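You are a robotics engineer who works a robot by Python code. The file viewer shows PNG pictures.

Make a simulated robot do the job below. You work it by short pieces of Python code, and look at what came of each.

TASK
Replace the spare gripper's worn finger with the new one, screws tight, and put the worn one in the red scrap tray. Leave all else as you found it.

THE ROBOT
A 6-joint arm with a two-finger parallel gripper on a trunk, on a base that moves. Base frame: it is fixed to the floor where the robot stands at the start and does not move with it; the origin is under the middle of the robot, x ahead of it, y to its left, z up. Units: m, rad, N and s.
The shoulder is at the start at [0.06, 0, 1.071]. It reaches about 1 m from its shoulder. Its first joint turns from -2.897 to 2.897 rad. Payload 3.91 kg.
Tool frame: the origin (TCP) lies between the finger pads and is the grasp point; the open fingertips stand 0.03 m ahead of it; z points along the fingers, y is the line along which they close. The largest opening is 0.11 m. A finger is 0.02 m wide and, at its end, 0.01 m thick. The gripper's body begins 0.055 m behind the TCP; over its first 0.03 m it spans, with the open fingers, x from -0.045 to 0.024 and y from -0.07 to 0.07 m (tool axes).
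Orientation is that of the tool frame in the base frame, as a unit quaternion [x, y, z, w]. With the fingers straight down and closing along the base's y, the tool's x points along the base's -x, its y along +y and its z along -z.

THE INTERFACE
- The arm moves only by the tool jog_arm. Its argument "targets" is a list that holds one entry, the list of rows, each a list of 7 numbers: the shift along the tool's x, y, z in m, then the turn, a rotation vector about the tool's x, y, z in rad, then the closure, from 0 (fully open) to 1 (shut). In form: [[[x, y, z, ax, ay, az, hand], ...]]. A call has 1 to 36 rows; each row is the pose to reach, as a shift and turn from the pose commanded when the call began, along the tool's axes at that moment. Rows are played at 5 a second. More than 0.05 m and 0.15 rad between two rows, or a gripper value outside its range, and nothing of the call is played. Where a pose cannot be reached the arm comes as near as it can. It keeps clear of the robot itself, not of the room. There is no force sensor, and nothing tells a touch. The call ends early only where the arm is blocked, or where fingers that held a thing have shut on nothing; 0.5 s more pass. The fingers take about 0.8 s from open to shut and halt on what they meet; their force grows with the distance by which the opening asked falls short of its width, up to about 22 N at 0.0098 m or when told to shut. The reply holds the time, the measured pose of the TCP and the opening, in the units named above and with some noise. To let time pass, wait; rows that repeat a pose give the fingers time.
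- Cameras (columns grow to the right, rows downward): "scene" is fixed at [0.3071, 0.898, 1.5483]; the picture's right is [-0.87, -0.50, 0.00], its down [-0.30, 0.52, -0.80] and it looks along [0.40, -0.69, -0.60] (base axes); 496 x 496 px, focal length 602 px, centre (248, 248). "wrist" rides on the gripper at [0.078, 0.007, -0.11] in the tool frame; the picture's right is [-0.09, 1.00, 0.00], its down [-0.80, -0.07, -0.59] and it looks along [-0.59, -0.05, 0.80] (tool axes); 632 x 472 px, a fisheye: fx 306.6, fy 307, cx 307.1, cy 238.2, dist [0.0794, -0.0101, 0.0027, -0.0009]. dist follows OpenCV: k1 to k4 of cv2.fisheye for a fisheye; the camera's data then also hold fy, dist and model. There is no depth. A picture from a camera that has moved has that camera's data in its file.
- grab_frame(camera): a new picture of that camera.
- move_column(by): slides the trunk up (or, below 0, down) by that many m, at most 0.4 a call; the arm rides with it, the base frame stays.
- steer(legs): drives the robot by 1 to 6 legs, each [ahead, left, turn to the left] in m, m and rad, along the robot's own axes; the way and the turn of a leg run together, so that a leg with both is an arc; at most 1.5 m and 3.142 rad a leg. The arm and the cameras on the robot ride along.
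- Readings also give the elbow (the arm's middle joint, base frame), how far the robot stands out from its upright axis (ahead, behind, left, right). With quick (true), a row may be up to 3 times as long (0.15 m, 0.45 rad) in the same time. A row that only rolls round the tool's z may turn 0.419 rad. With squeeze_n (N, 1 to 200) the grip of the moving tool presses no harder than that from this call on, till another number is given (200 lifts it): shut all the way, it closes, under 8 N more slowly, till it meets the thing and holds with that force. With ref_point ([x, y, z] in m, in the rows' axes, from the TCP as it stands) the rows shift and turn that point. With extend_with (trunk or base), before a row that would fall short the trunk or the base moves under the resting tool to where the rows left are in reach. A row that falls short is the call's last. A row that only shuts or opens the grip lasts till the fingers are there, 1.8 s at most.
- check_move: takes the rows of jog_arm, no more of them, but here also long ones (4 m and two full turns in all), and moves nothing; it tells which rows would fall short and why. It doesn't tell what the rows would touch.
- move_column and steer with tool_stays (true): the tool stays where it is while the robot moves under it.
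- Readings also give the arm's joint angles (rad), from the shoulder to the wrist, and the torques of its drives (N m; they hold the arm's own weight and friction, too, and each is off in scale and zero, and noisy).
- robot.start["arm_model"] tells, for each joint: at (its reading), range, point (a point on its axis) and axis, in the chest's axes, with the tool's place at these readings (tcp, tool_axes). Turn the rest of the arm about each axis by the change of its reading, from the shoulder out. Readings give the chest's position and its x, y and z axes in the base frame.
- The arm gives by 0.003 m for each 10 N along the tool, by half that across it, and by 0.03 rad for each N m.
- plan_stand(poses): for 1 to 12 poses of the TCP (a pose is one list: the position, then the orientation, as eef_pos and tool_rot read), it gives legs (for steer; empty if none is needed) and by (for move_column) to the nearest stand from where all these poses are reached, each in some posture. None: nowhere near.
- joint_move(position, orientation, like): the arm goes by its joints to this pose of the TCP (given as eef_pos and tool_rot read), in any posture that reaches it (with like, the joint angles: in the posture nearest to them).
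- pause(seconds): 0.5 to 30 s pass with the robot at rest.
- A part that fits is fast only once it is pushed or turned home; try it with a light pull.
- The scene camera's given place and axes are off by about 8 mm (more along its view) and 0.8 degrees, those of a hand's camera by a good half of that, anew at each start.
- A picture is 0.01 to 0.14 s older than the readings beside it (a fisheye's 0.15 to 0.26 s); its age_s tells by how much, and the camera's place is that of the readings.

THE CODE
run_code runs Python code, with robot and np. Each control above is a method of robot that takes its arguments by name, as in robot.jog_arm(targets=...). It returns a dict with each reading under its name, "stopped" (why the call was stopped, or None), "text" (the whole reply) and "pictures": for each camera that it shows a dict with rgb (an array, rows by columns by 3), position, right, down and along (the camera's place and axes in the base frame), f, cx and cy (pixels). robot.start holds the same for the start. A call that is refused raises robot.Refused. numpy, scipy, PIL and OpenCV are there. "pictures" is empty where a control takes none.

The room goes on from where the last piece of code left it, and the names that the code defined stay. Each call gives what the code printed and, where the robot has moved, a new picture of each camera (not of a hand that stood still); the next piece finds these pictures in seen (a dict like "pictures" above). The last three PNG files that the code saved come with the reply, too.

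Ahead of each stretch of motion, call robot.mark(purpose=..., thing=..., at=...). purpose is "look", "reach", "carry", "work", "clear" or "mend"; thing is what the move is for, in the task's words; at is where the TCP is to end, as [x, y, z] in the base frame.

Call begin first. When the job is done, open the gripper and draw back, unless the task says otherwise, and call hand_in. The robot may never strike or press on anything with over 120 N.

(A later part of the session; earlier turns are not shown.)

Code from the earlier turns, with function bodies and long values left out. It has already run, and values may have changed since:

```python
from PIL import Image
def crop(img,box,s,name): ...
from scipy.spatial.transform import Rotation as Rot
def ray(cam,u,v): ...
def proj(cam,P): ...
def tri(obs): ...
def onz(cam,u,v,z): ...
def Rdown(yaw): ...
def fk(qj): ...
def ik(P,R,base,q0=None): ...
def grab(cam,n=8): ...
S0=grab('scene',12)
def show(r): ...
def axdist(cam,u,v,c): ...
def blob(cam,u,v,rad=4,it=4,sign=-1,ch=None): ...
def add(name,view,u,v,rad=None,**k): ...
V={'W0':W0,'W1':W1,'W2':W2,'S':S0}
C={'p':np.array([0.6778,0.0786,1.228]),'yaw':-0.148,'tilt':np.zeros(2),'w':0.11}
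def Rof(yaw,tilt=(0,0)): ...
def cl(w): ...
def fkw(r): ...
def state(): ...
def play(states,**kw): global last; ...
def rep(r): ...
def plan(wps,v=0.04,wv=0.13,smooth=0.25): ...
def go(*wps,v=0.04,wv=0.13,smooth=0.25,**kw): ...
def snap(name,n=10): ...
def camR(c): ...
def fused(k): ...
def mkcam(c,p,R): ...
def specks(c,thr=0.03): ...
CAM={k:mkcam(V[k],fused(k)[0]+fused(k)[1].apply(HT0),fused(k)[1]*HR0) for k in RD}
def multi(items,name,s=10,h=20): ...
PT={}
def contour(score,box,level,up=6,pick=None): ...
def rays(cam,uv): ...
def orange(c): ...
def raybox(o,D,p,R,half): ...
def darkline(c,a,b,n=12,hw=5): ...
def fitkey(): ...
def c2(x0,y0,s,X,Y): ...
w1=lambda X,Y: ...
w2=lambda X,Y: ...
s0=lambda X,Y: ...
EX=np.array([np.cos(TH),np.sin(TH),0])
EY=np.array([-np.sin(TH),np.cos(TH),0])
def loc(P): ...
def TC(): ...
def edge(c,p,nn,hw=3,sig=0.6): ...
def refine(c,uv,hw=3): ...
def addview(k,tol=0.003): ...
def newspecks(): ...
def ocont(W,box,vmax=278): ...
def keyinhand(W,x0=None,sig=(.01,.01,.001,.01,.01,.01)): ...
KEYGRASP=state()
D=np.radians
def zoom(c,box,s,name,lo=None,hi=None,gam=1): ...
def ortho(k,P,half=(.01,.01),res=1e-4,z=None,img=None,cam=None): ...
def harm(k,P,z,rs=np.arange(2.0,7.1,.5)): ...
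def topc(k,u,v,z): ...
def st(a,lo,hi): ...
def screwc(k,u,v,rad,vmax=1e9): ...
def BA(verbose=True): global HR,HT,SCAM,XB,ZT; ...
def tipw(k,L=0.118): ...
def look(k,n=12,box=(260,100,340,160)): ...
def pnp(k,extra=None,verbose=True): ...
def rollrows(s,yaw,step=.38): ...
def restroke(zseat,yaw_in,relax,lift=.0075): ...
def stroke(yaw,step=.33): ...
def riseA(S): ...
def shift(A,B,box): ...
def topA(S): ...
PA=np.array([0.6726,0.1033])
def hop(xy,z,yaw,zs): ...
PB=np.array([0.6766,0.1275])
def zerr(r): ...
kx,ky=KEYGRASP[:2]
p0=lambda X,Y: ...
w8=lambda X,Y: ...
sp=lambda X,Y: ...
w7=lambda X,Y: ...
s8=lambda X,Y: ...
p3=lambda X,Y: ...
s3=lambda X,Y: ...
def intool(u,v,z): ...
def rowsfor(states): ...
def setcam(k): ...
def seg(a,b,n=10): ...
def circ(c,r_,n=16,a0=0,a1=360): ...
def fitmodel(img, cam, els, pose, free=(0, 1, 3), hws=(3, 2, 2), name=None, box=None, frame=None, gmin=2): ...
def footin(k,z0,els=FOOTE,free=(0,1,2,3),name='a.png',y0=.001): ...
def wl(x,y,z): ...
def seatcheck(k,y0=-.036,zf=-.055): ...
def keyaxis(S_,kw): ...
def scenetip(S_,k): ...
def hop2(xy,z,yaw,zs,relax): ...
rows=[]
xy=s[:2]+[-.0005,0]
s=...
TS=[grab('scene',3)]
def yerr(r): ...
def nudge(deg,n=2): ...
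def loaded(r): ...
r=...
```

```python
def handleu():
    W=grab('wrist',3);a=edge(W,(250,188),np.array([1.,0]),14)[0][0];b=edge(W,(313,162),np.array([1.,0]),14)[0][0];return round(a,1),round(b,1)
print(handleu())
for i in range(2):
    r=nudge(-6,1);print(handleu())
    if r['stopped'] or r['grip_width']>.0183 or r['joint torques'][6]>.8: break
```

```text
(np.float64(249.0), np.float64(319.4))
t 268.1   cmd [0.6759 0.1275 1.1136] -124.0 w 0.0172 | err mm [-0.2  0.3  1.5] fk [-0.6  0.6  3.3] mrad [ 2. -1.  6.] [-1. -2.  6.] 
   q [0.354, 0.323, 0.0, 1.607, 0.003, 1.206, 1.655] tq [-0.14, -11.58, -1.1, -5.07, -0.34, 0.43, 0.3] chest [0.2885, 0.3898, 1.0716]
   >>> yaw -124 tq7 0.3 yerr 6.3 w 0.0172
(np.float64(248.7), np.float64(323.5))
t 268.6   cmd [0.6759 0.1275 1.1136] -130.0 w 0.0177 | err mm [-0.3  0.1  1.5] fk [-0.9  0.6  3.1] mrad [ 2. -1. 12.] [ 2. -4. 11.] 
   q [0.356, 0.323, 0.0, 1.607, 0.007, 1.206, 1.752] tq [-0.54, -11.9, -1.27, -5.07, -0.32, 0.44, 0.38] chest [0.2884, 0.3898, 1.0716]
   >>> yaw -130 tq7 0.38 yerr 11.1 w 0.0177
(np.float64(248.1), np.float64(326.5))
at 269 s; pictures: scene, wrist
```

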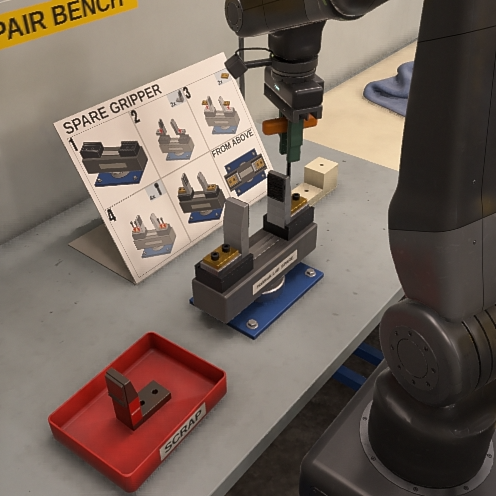

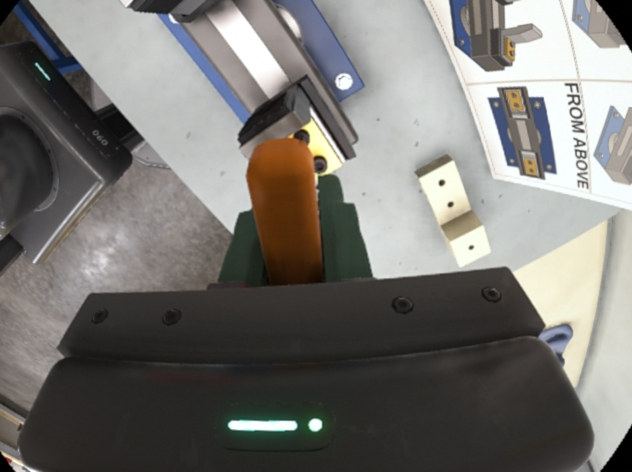

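```python
for i in range(3):
    r=nudge(-6,1);print(handleu())
    if r['stopped'] or r['grip_width']>.0187 or r['joint torques'][6]>.9: break
```

```text
t 269.1   cmd [0.6759 0.1275 1.1136] -136.0 w 0.0177 | err mm [-0.4  0.   1.5] fk [-0.9  0.6  3.1] mrad [ 5. -5. 12.] [ 2. -4. 12.] 
   q [0.356, 0.323, 0.0, 1.607, 0.007, 1.206, 1.855] tq [-0.37, -11.65, -1.41, -5.3, -0.38, 0.43, 0.4] chest [0.2884, 0.3898, 1.0716]
   >>> yaw -136 tq7 0.4 yerr 12.0 w 0.0177
(np.float64(247.5), np.float64(313.1))
t 269.6   cmd [0.6759 0.1275 1.1136] -142.0 w 0.0177 | err mm [-0.4  0.   1.5] fk [-0.9  0.8  3.1] mrad [ 3. -3. 14.] [ 2. -4. 17.] 
   q [0.356, 0.323, 0.0, 1.607, 0.007, 1.206, 1.955] tq [-0.19, -12.49, -1.1, -4.49, -0.29, 0.14, 0.46] chest [0.2884, 0.3899, 1.0716]
   >>> yaw -142 tq7 0.46 yerr 15.4 w 0.0177
(np.float64(247.1), np.float64(315.8))
t 270.1   cmd [0.6759 0.1275 1.1136] -148.0 w 0.0191 | err mm [-0.2  0.2  1.4] fk [-1.   1.   2.6] mrad [ 0.  0. 15.] [ 1.  1. 18.] 
   q [0.353, 0.325, 0.0, 1.607, 0.003, 1.208, 2.063] tq [-0.43, -12.28, -1.05, -4.86, 0.08, 0.16, 0.56] chest [0.2882, 0.3898, 1.0716]
   >>> yaw -148 tq7 0.56 yerr 16.7 w 0.0191
(np.float64(241.8), np.float64(318.9))
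at 270 s; pictures: scene, wrist
```

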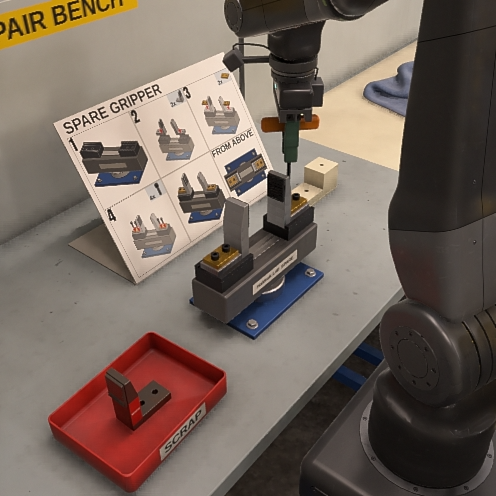

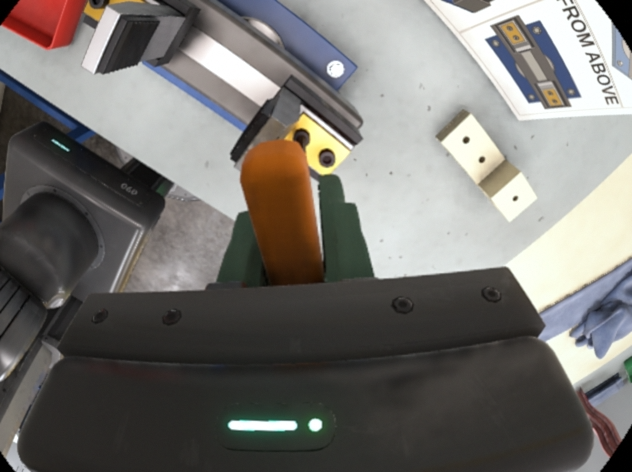

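```python
r=nudge(6,1);print(handleu())
```

```text
t 270.6   cmd [0.6759 0.1275 1.1136] -142.0 w 0.0175 | err mm [-0.1  0.4  1.4] fk [-0.5  0.8  2.5] mrad [ 2.  1. -5.] [-0. -1. -4.] 
   q [0.354, 0.325, 0.0, 1.607, 0.003, 1.206, 1.979] tq [-0.91, -12.19, -1.17, -4.92, -0.9, 0.26, 0.05] chest [0.2885, 0.39, 1.0716]
   >>> yaw -142 tq7 0.05 yerr -4.4 w 0.0175
(np.float64(245.3), np.float64(318.4))
at 271 s; pictures: scene, wrist
```

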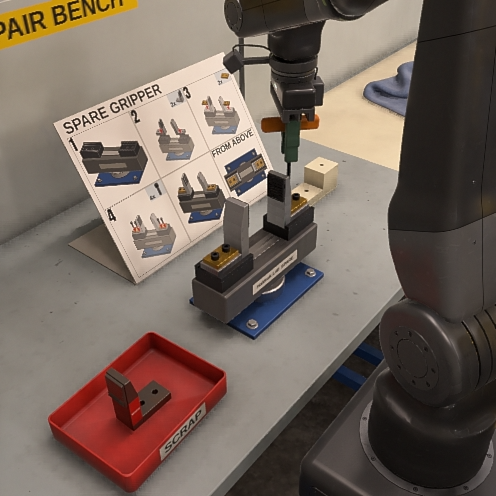

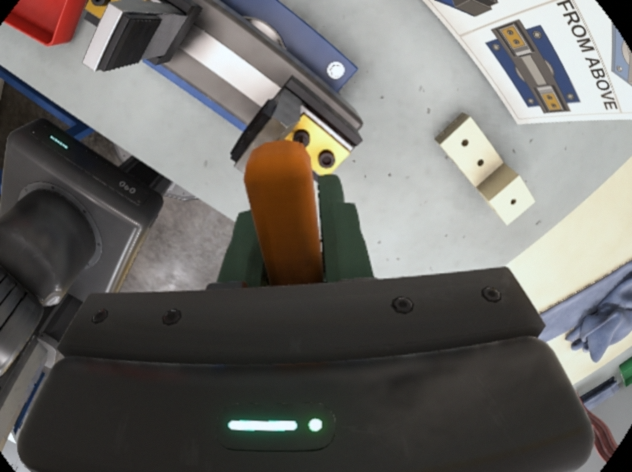

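```python
r=nudge(-11,2);print(handleu())
W=look('TB5')
```

```text
t 271.3   cmd [0.6759 0.1275 1.1136] -153.0 w 0.0192 | err mm [0.2 0.6 1.3] fk [-0.4  1.1  2.4] mrad [ 2. -1. 22.] [ 1.  1. 21.] 
   q [0.353, 0.325, 0.0, 1.607, 0.003, 1.208, 2.147] tq [0.7, -12.36, -1.12, -5.67, -0.31, 0.47, 0.5] chest [0.2887, 0.3898, 1.0716]
   >>> yaw -153 tq7 0.5 yerr 21.6 w 0.0192
(np.float64(236.6), np.float64(321.3))
at 271 s; pictures: scene, wrist, a.png
```

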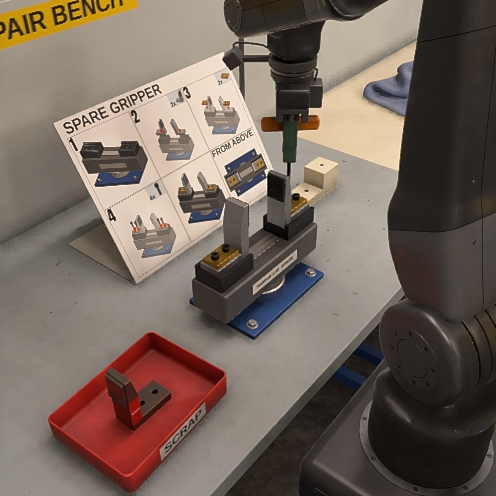

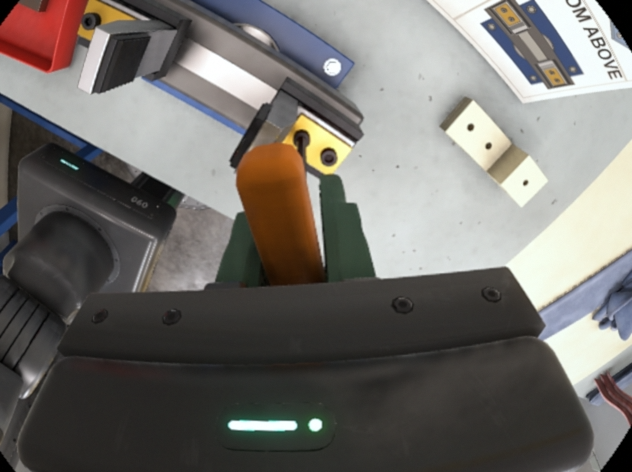

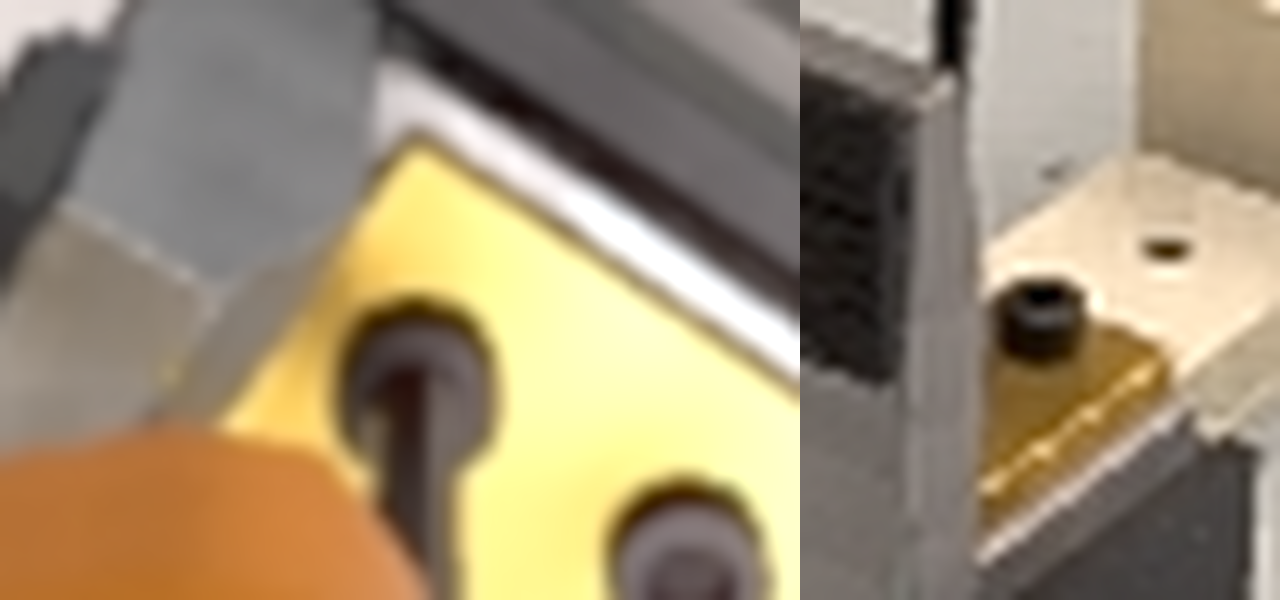

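```python
r=nudge(10,1);print(handleu())
robot.mark(purpose='reach',thing='outer screw of the new finger',at=[float(PA[0]),float(PA[1]),1.123])
r=hop2(PA+[-.0002,-.0002],1.128,D(118),[1.1255,1.124,1.1235],0)
W=look('TA6',16);pnp('TA6');print(handleu());screwc('TA6',300,135,8.6,136.5);scenetip(V['STA6'],'TA6');print('tip(old uv)',loc(tipw('TA6')[0]))
zoom(W,(284,118,318,152),24,'b.png',10,160,1)
```

```text
t 271.9   cmd [0.6759 0.1275 1.1136] -143.0 w 0.0177 | err mm [-0.3  0.5  1.3] fk [-0.6  1.2  3.3] mrad [2. 1. 3.] [-0. -0.  4.] 
   q [0.353, 0.323, 0.0, 1.607, 0.003, 1.208, 1.99] tq [-0.93, -12.48, -1.16, -5.45, -0.96, 0.36, 0.07] chest [0.2886, 0.3899, 1.0716]
   >>> yaw -143 tq7 0.07 yerr 3.6 w 0.0177
(np.float64(248.0), np.float64(318.7))
t 276.3   cmd [0.6724 0.1031 1.1235] 118.0 w 0.0175 | err mm [1.  0.1 0.5] fk [-0.1  1.4  1.8] mrad [ 9. -2. -2.] [ 5. -2. -2.] 
   q [0.41, 0.342, 0.0, 1.555, 0.009, 1.243, -2.618] tq [-0.14, -14.05, -1.04, -6.29, -1.33, 0.26, 0.07] chest [0.2888, 0.3898, 1.0716]
TA6 n 12 rms 0.8 vs cmd [ 0.4 -0.2  2.2  6.9 -1.6 -0.8]
(np.float64(248.4), np.float64(314.1))
TA6 299.55 131.59 [ 8.5 15.8] 23
shaft off px -0.3497934329482746 -0.13874125155314232 end dv 2.934811836843039
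tip(old uv) [   1.5    0.7 1007.7]
at 276 s; pictures: scene, wrist, a.png, b.png
```

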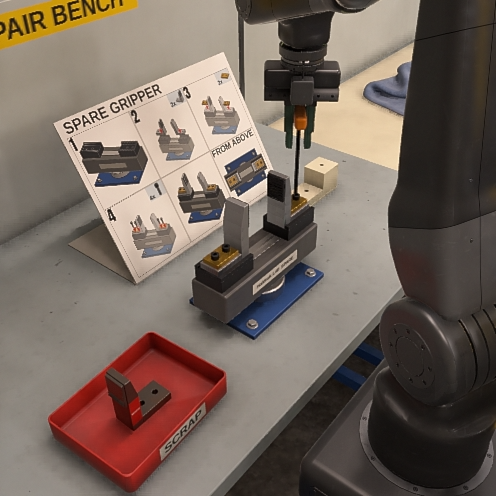

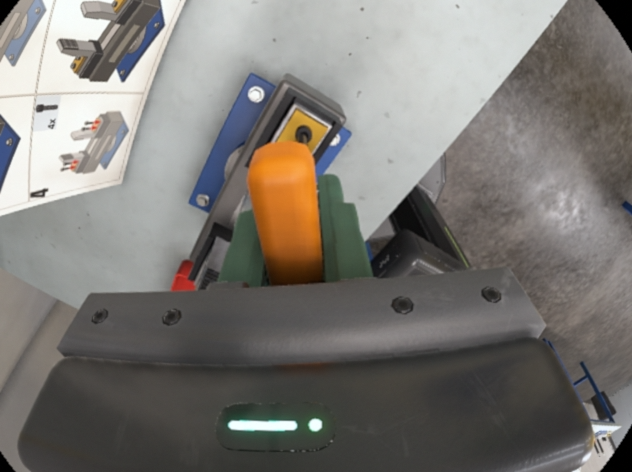

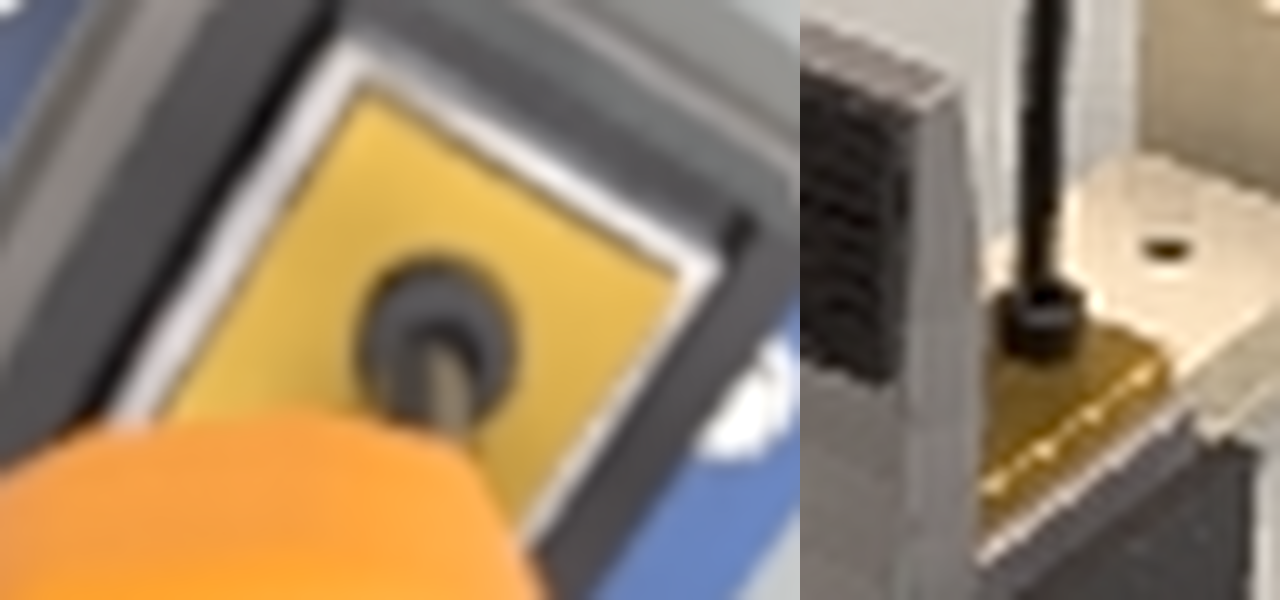

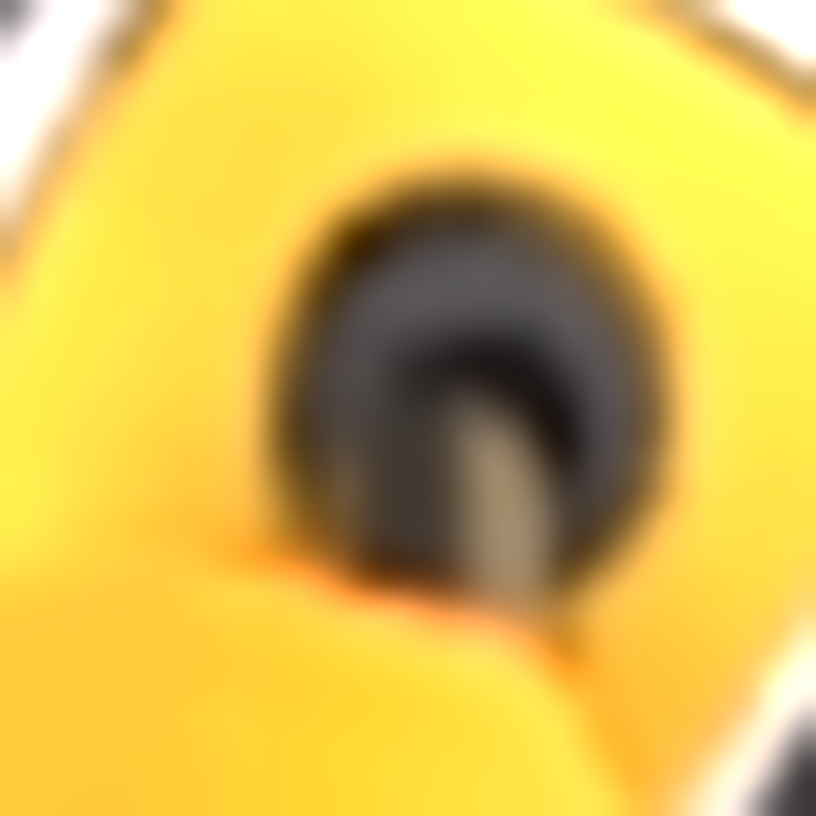

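```python
robot.mark(purpose='work',thing='outer screw of the new finger',at=[float(PA[0]),float(PA[1]),1.1136])
s=state();rows=[];xy=s[:2]+(-.0013*EX-.0005*EY)[:2]
for z in (1.1215,1.119,1.1165,1.1148,1.1136): s=s.copy();s[:3]=[*xy,z];rows.append(s)
r=play(rows);print(zerr(r));W=look('TA7',8);screwc('TA7',300.7,137.5,8.6,139.5)
```

```text
t 277.7   cmd [0.671  0.1028 1.1136] 118.0 w 0.0175 | err mm [0.1 0.8 2.5] fk [0.1 1.6 3.3] mrad [ 2. -3. -5.] [ 1. -1. -3.] 
   q [0.41, 0.349, 0.0, 1.573, 0.005, 1.216, -2.616] tq [0.28, -12.36, -1.08, -5.13, -1.06, 0.37, -0.01] chest [0.2887, 0.39, 1.0717]
3.0648507518049595
TA7 301.13 138.28 [17.  19.9] 19
at 278 s; pictures: scene, wrist, a.png
```

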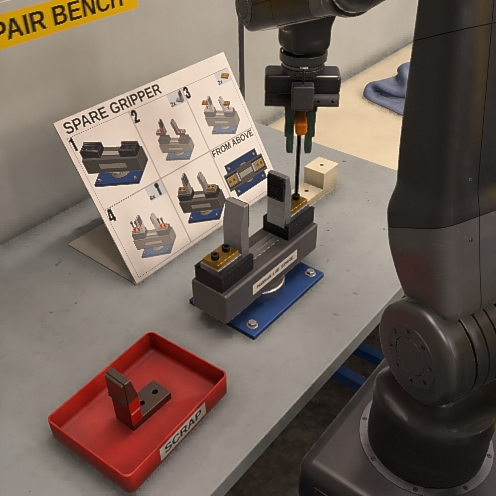

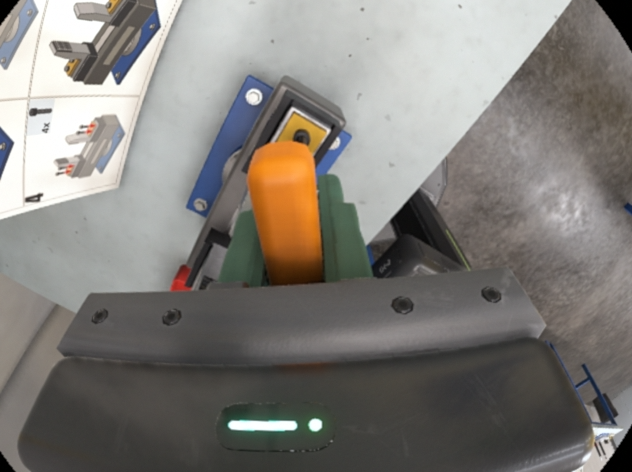

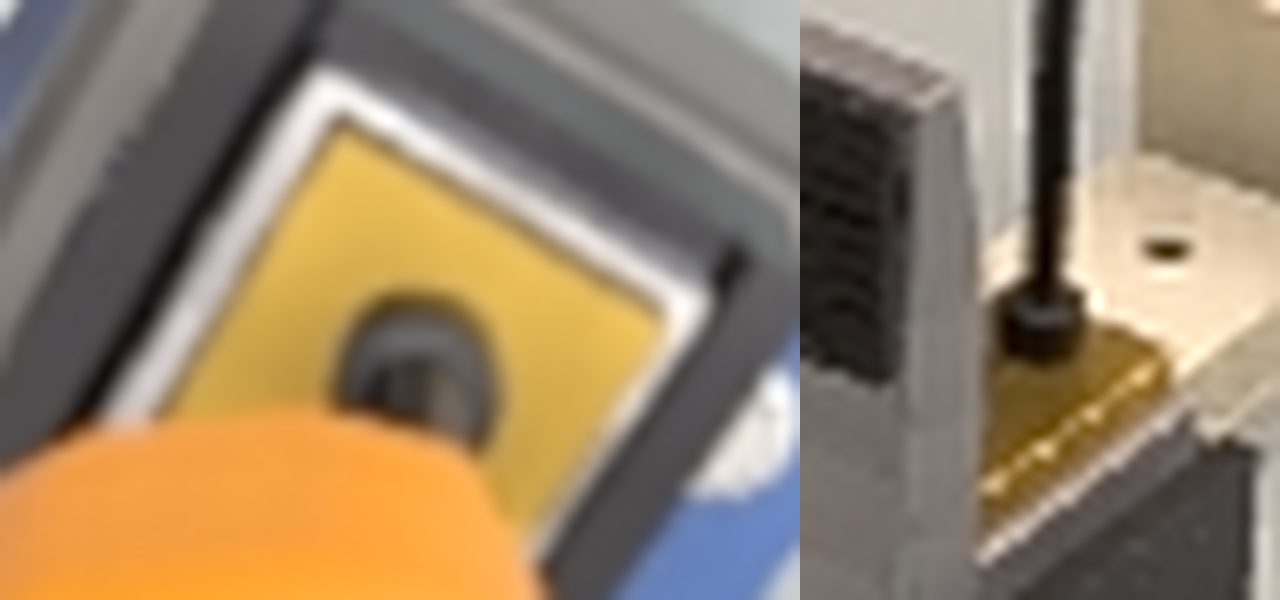

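```python
s=state();s[0]+=.0007;s[3]-=.1;r=play([s]+rollrows(s,D(-128),.33));print('tq',r['joint torques'][6],yerr(r),handleu())
while C['yaw']>D(-193) and not r['stopped'] and r['grip_width']<.0187 and r['joint torques'][6]<.9:
    t=r['joint torques'][6]
    r=nudge(-14,2) if t<.3 else nudge(-6,1)
    h=handleu();print(h)
    if h[0]<242: break
W=look('TA8');print(topA(V['STA8']),topA(V['SA1']))
```

```text
t 281.2   cmd [0.6717 0.1028 1.1136] -128.0 w 0.0175 | err mm [0.6 0.2 2.7] fk [-0.8  1.9  2.6] mrad [-2.  1.  6.] [-3.  1.  5.] 
   q [0.407, 0.349, 0.0, 1.576, 0.0, 1.213, 1.674] tq [0.24, -12.74, -1.29, -4.9, -0.67, 0.22, 0.01] chest [0.2886, 0.39, 1.0716]
tq 0.01 5.705067563326209 (np.float64(248.5), np.float64(313.6))
t 282.0   cmd [0.6717 0.1028 1.1136] -142.0 w 0.0175 | err mm [ 0.9 -0.3  2.7] fk [0.1 1.4 2.3] mrad [2. 3. 7.] [2. 3. 8.] 
   q [0.408, 0.353, 0.0, 1.571, 0.003, 1.218, 1.913] tq [-0.16, -13.78, -1.15, -5.33, -1.04, 0.15, 0.21] chest [0.2886, 0.3898, 1.0716]
   >>> yaw -142 tq7 0.21 yerr 8.0 w 0.0175
(np.float64(248.5), np.float64(313.6))
t 282.7   cmd [0.6717 0.1028 1.1136] -156.0 w 0.0175 | err mm [ 0.8 -0.2  2.7] fk [-0.3  1.7  1.8] mrad [ 1.  2. 10.] [ 1.  3. 14.] 
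   q [0.408, 0.353, 0.0, 1.573, 0.003, 1.216, 2.152] tq [-0.19, -12.32, -1.08, -4.81, -0.69, 0.28, 0.45] chest [0.2885, 0.3899, 1.0717]
   >>> yaw -156 tq7 0.45 yerr 12.1 w 0.0175
(np.float64(247.5), np.float64(313.0))
t 283.2   cmd [0.6717 0.1028 1.1136] -162.0 w 0.0175 | err mm [ 0.8 -0.2  2.7] fk [-0.3  1.6  2.5] mrad [ 2.  0. 13.] [ 0.  1. 15.] 
   q [0.408, 0.351, 0.0, 1.573, 0.003, 1.216, 2.255] tq [0.26, -13.0, -1.3, -5.5, -0.39, 0.36, 0.47] chest [0.2886, 0.3898, 1.0716]
   >>> yaw -162 tq7 0.47 yerr 14.3 w 0.0175
(np.float64(246.6), np.float64(311.9))
t 283.7   cmd [0.6717 0.1028 1.1136] -168.0 w 0.0183 | err mm [ 0.9 -0.1  2.7] fk [-0.3  1.6  2.5] mrad [ 1.  2. 19.] [ 0.  1. 21.] 
   q [0.408, 0.351, 0.0, 1.573, 0.003, 1.216, 2.354] tq [-0.01, -13.09, -0.88, -5.53, -1.09, 0.56, 0.48] chest [0.2886, 0.3898, 1.0716]
   >>> yaw -168 tq7 0.48 yerr 20.2 w 0.0183
(np.float64(244.2), np.float64(312.9))
t 284.2   cmd [0.6717 0.1028 1.1136] -174.0 w 0.0194 | err mm [ 1.1 -0.   2.7] fk [-0.2  1.6  1.7] mrad [ 1.  2. 23.] [ 2.  3. 23.] 
   q [0.408, 0.353, 0.0, 1.573, 0.003, 1.216, 2.457] tq [0.24, -13.18, -1.24, -5.34, -0.35, 0.34, 0.58] chest [0.2886, 0.3898, 1.0716]
   >>> yaw -174 tq7 0.58 yerr 23.1 w 0.0194
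(np.float64(236.8), np.float64(316.6))
(array([192.99, 193.66, 193.81, 194.08], dtype=float32), 193.64) (array([193.56, 193.69, 193.87, 194.08], dtype=float32), 193.8)
at 284 s; pictures: scene, wrist, a.png
```

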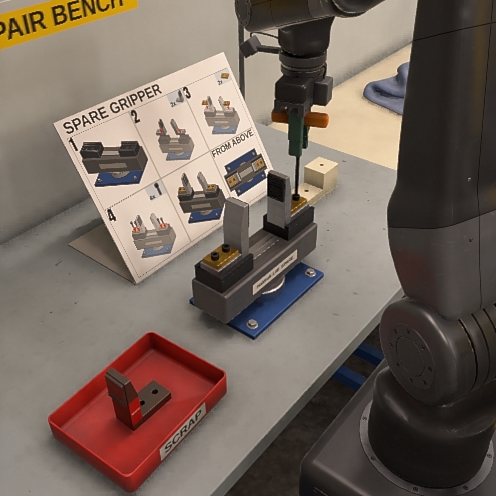

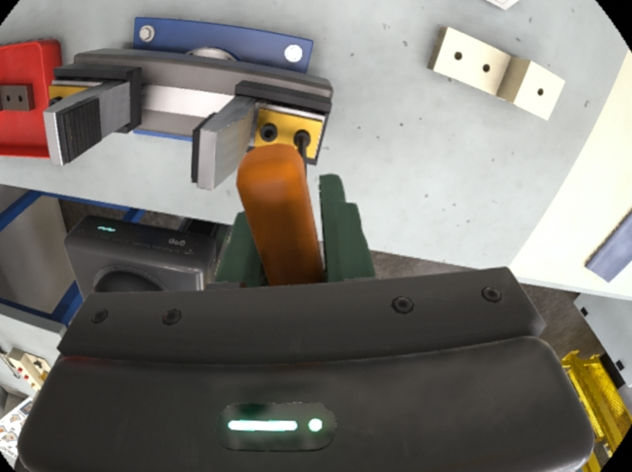

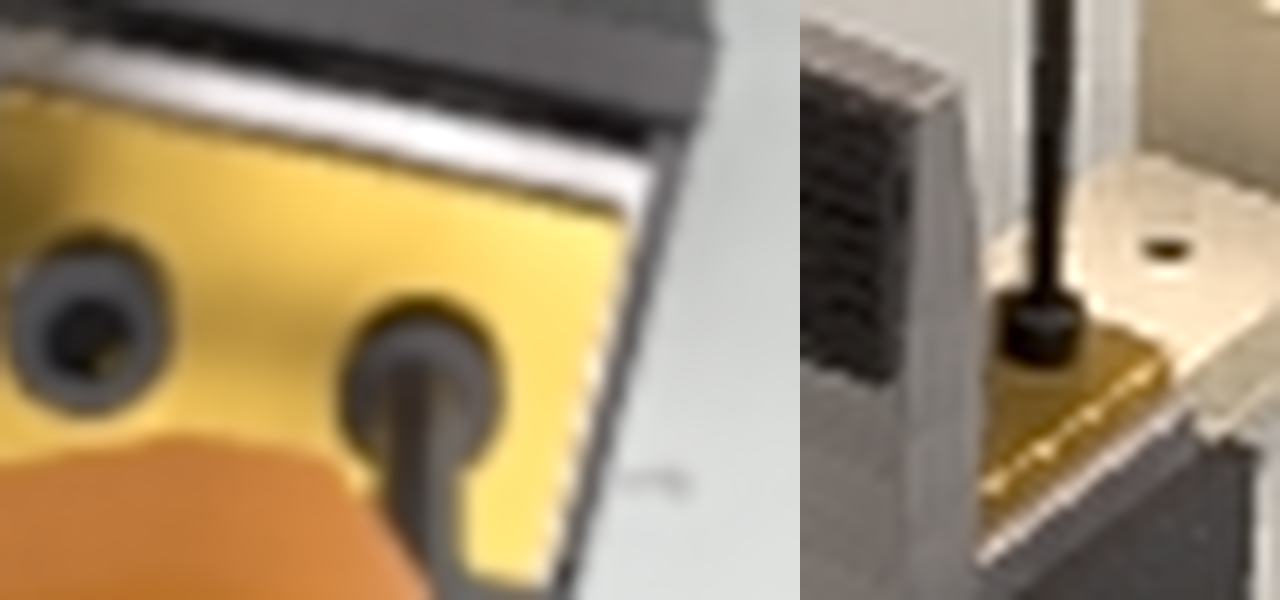

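```python
r=nudge(10,1)
robot.mark(purpose='carry',thing='hex key',at=[float(x) for x in KEYGRASP[:3]])
r=go(dict(z=1.124,v=.006),dict(z=1.145,yaw=D(-152),v=.02),dict(p=[.695,0.02,1.15],yaw=D(-70)),wv=.145,smooth=.2)
W=snap('E0',12)
r=go(dict(p=[.715,-.07,1.13],yaw=D(10)),dict(p=[kx-.0005,ky+.0004,1.07],yaw=KEYGRASP[3],tilt=KEYGRASP[4:6]),dict(z=1.046,v=.015),dict(z=1.042,v=.003),wv=.145)
W=snap('K5');pnp('K5');print('tip-hole',(tipw('K5')[0]-PT['kh'])*1e3)
Image.fromarray(np.hstack([zoom(W,(270,105,330,165),10,None,0,255),zoom(V['SK5'],(302,130,342,180),12,None,0,255)])).save('a.png')
```

```text
t 284.8   cmd [0.6717 0.1028 1.1136] -164.0 w 0.0176 | err mm [ 1.1 -0.   2.6] fk [-0.3  1.4  1.8] mrad [ 1.  2. -0.] [ 1.  3. -1.] 
   q [0.408, 0.353, 0.0, 1.573, 0.002, 1.216, 2.307] tq [-0.76, -13.9, -1.07, -5.43, -1.08, 0.34, 0.01] chest [0.2886, 0.3899, 1.0716]
   >>> yaw -164 tq7 0.01 yerr -0.8 w 0.0176
t 288.3   cmd [0.695 0.02  1.15 ] -70.0 w 0.0174 | err mm [ 0.6  0.6 -0.8] fk [-0.3  0.1 -0. ] mrad [ 2.  2. -4.] [ 1.  2. -4.] 
   q [0.529, 0.478, 0.0, 1.293, 0.003, 1.37, 0.548] tq [-0.55, -17.88, -1.21, -6.34, -1.27, 0.21, 0.06] chest [0.2894, 0.3894, 1.071]
t 293.9   cmd [ 0.7331 -0.1485  1.042 ] 81.2 w 0.0174 | err mm [0.5 0.7 0.3] fk [0.3 2.3 1.1] mrad [ 3.  1. -2.] [ 2.  0. -2.] 
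   q [0.693, 0.908, 0.0, 0.88, 0.002, 1.349, -2.257] tq [-0.68, -25.53, -1.23, -6.54, -1.3, 0.29, 0.05] chest [0.2895, 0.3892, 1.0713]
K5 n 31 rms 0.5 vs cmd [ 0.1 -0.2 -0.5  1.6  0.1 -3.4]
tip-hole [ 0.43543415 -1.00179579  4.23350097]
at 294 s; pictures: scene, wrist, a.png
```

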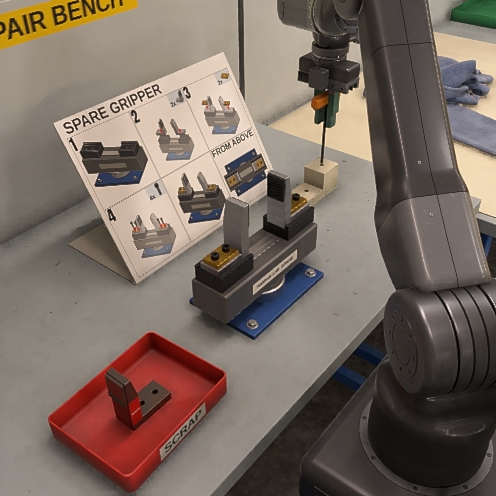

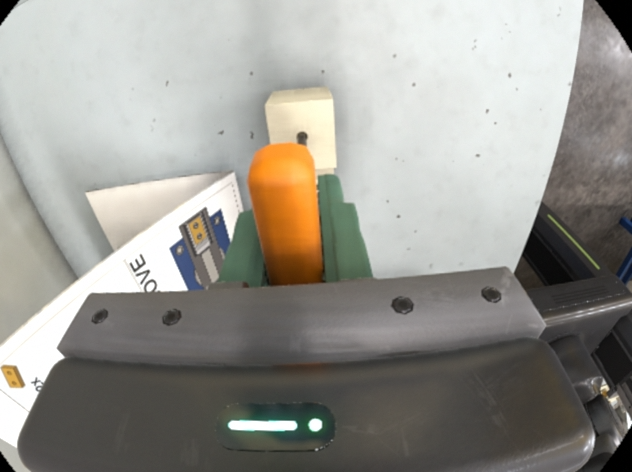

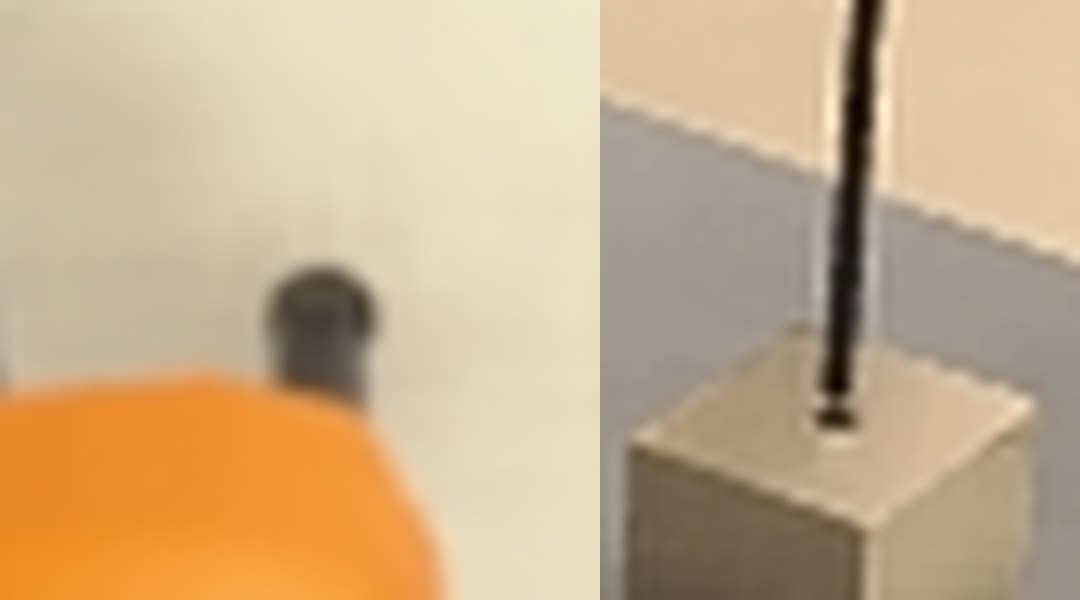

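```python
r=go(dict(dp=[-.0003,.0006,-.002],n=1),dict(z=1.032,v=.003),smooth=.1);print(zerr(r))
if zerr(r)<2.4:
    r=go(dict(p=[kx-.0004,ky+.0006,0.983],v=.012),smooth=.2);print(zerr(r))
```

```text
t 295.1   cmd [ 0.7328 -0.1479  1.032 ] 81.2 w 0.0174 | err mm [-0.1  1.7  6.3] fk [-0.4  0.4  6.2] mrad [ 3.  1. -2.] [ 1. -0. -4.] 
   q [0.695, 0.913, 0.0, 0.885, 0.002, 1.339, -2.257] tq [0.38, -18.44, -1.28, -4.22, -0.51, 0.01, 0.01] chest [0.2894, 0.3889, 1.0707]
6.251943860165365
at 295 s; pictures: scene, wrist
```

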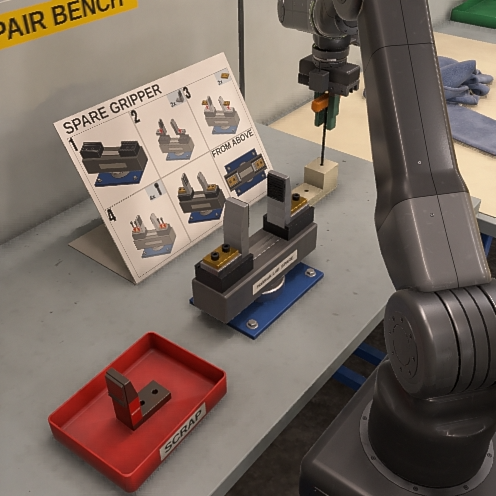

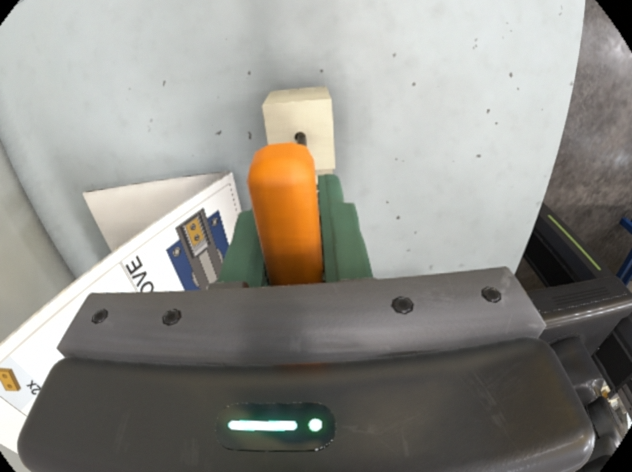

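```python
W=snap('K6');pnp('K6');print('tip-hole',(tipw('K6')[0]-PT['kh'])*1e3,proj(CAM['K6'],PT['kh']))
Image.fromarray(np.hstack([zoom(V[k],(287,122,315,150),15,None,20,230) for k in ('E0','K5','K6')])).save('a.png')
```

```text
K6 n 29 rms 0.61 vs cmd [-0.6  0.3  5.8  2.2 -0.1 -3.2]
tip-hole [-0.61660308  0.17652071  0.55985257] [299.75439077 137.14424011]
at 295 s; pictures: a.png
```

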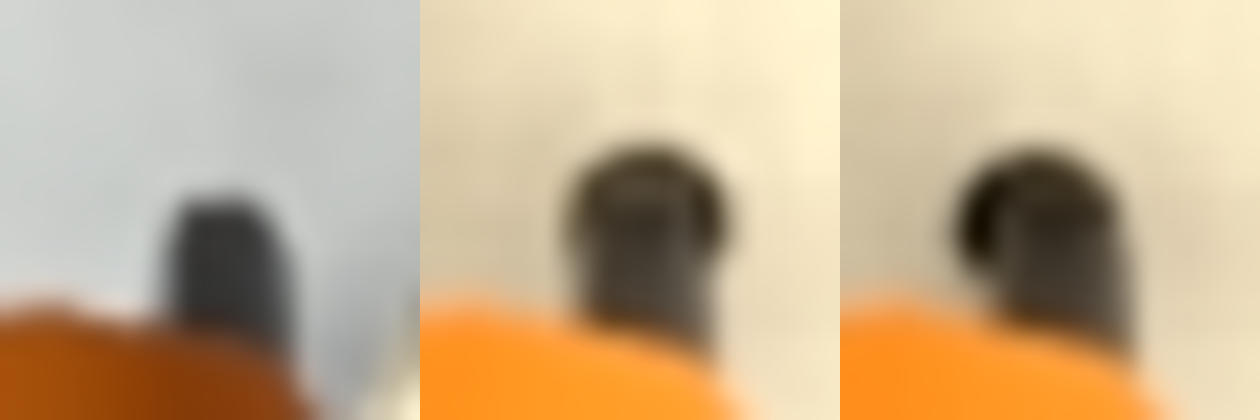

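```python
TIPUV=(301.5,138.3)
robot.mark(purpose='mend',thing='hex key',at=[float(x) for x in KEYGRASP[:3]])
r=go(dict(z=1.0395,v=.004),dict(dp=.0012*EX-.0008*EY,n=2),smooth=.1)
W=snap('K7');pnp('K7');print('tip-hole',(tipw('K7')[0]-PT['kh'])*1e3,proj(CAM['K7'],PT['kh']))
Image.fromarray(np.hstack([zoom(V[k],(287,122,315,150),15,None,20,230) for k in ('K6','K7')])).save('a.png')
```

```text
t 296.2   cmd [ 0.7339 -0.1489  1.0395] 81.2 w 0.0174 | err mm [-0.2 -0.2  0.6] fk [-0.3  1.4  1.2] mrad [ 3.  1. -2.] [ 3.  1. -2.] 
   q [0.693, 0.911, 0.0, 0.883, 0.002, 1.344, -2.257] tq [-0.15, -24.76, -1.17, -6.95, -1.27, 0.31, 0.05] chest [0.2897, 0.3879, 1.0719]
K7 n 31 rms 0.62 vs cmd [-1.2  0.7 -0.1  2.5  0.9 -3.4]
tip-hole [-0.7491784   0.49222227  2.16379159] [300.40999617 137.03334652]
at 296 s; pictures: scene, wrist, a.png
```

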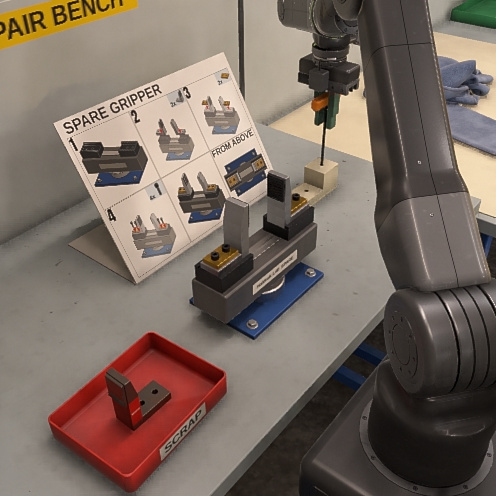

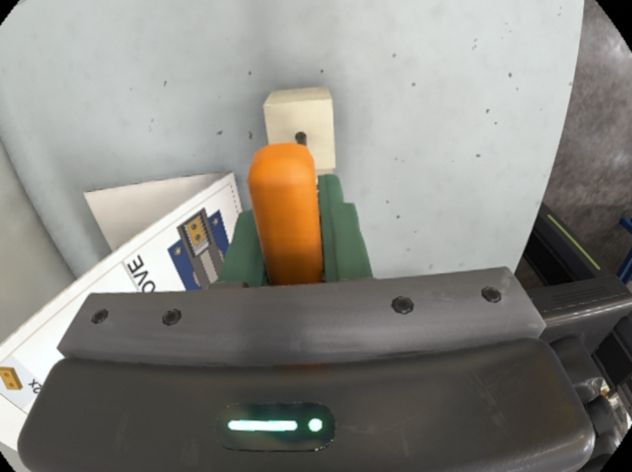

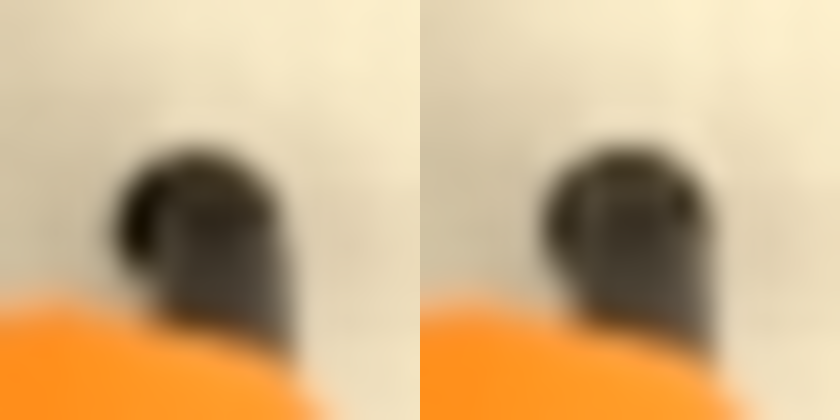

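```python
r=go(dict(dp=[.0006,-.0005,0],n=1),dict(z=1.0335,v=.002),smooth=.1);print(zerr(r))
if zerr(r)<2.2:
    robot.mark(purpose='carry',thing='hex key',at=[float(x) for x in KEYGRASP[:3]])
    r=go(dict(p=[C['p'][0]-.0003,C['p'][1]+.0003,0.983],v=.012),smooth=.2);print(zerr(r))
```

```text
t 297.5   cmd [ 0.7345 -0.1494  1.0335] 81.2 w 0.0174 | err mm [-0.7  0.3  0.3] fk [0.2 0.6 2.1] mrad [ 3.  1. -2.] [ 3.  1. -2.] 
   q [0.693, 0.92, 0.0, 0.881, 0.002, 1.337, -2.257] tq [-0.41, -25.18, -1.13, -6.94, -1.27, 0.22, 0.04] chest [0.2896, 0.3879, 1.0719]
1.4979512055353084
t 299.0   cmd [ 0.7342 -0.1491  0.983 ] 81.2 w 0.0174 | err mm [ 0.8  0.  -0.9] fk [-0.  1.  2.] mrad [ 3.  1. -2.] [ 1. -0. -2.] 
   q [0.693, 0.969, 0.0, 0.937, 0.002, 1.23, -2.257] tq [-0.51, -25.43, -1.18, -6.12, -1.26, 0.23, 0.06] chest [0.2897, 0.3879, 1.0719]
1.0664455477362722
at 299 s; pictures: scene, wrist
```

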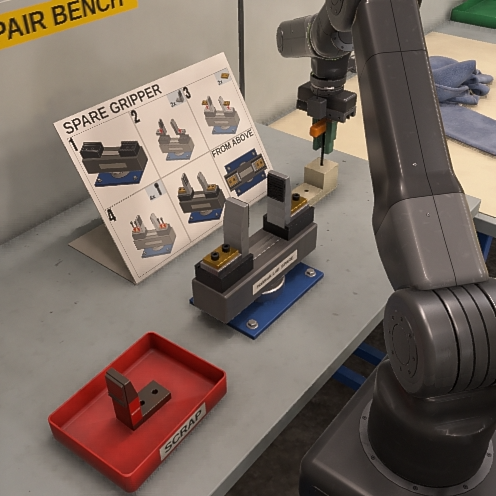

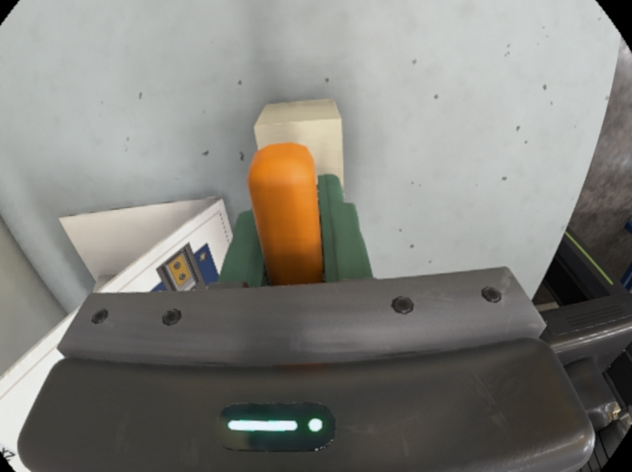

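```python
robot.mark(purpose='clear',thing='hex key',at=[0.64,-0.06,1.21])
s=state();s[6]=.04;r=play([s])
r=go(dict(z=1.09,w=.08,v=.03),dict(p=[.64,-.06,1.21],w=.11),smooth=.4)
W=snap('Z',10);S_=grab('scene',8)
Image.fromarray(np.hstack([zoom(c,(180,100,350,345),3.6,None,0,255,.85) for c in (S0,S_)])).save('a.png')
u,v=proj(mkcam(W,C['p']+Rof(C['yaw']).apply(HT),Rof(C['yaw'])*HR),PT['sB']).astype(int);zoom(W,(u-50,v-50,u+50,v+50),8,'b.png',0,240,.85)
Image.fromarray(np.clip(np.abs(S_['f32']*S0['f32'][300:400,0:40].mean()/S_['f32'][300:400,0:40].mean()-S0['f32'])*3,0,255).astype(np.uint8)).save('c.png')
```

```text
t 299.7   cmd [ 0.7342 -0.1491  0.983 ] 81.2 w 0.0404 | err mm [ 1.1 -0.2 -1. ] fk [0.1 0.8 2.4] mrad [ 4.  2. -2.] [ 3.  1. -2.] 
   q [0.693, 0.97, 0.0, 0.934, 0.002, 1.234, -2.257] tq [-0.32, -25.42, -1.24, -6.19, -1.18, 0.25, 0.07] chest [0.2897, 0.3879, 1.0719]
t 302.6   cmd [ 0.64 -0.06  1.21] 81.2 w 0.1094 | err mm [-0.1 -0.3  0.3] fk [-0.1 -0.7  0.9] mrad [ 1. -0. -2.] [-0. -2. -3.] 
   q [0.716, 0.503, 0.0, 1.084, 0.002, 1.548, -2.278] tq [-0.21, -17.57, -1.12, -7.02, -1.29, 0.32, 0.05] chest [0.29, 0.3878, 1.0711]
at 303 s; pictures: scene, wrist, a.png, b.png, c.png
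```

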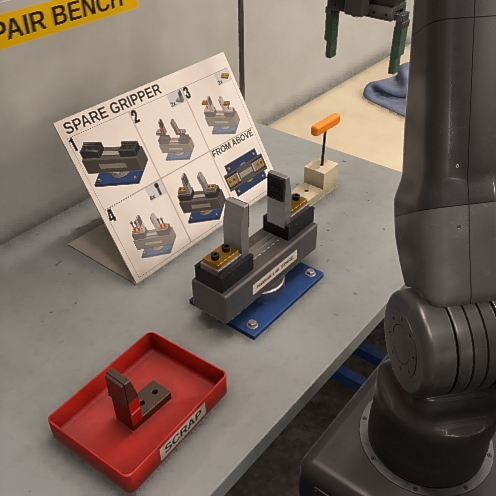

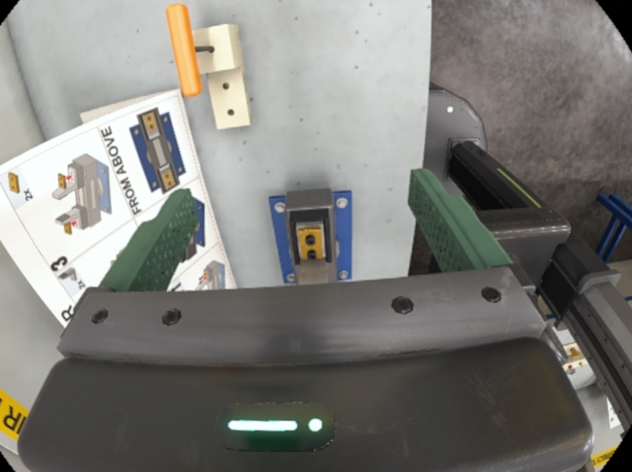

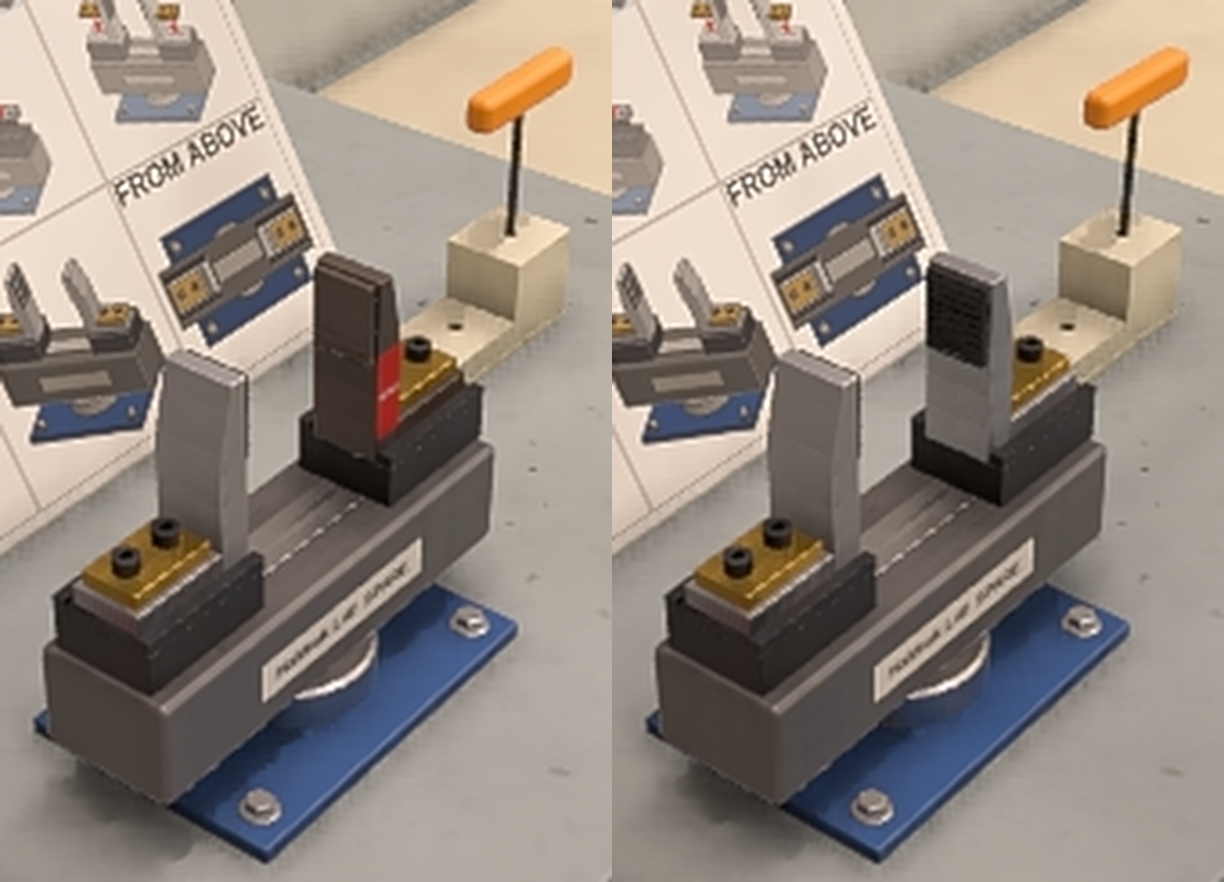

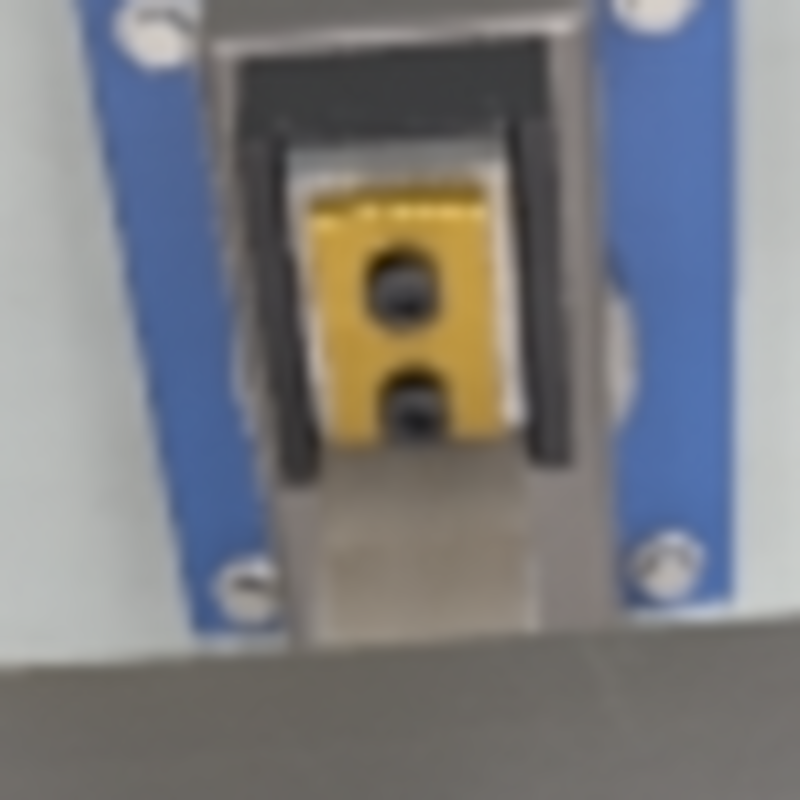

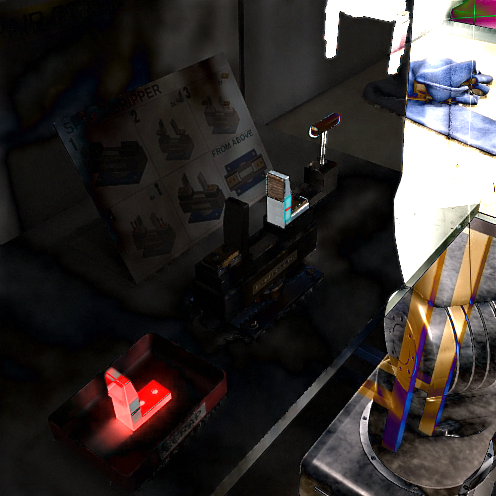

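Request:
hand_in()

```text
Handed in.
```

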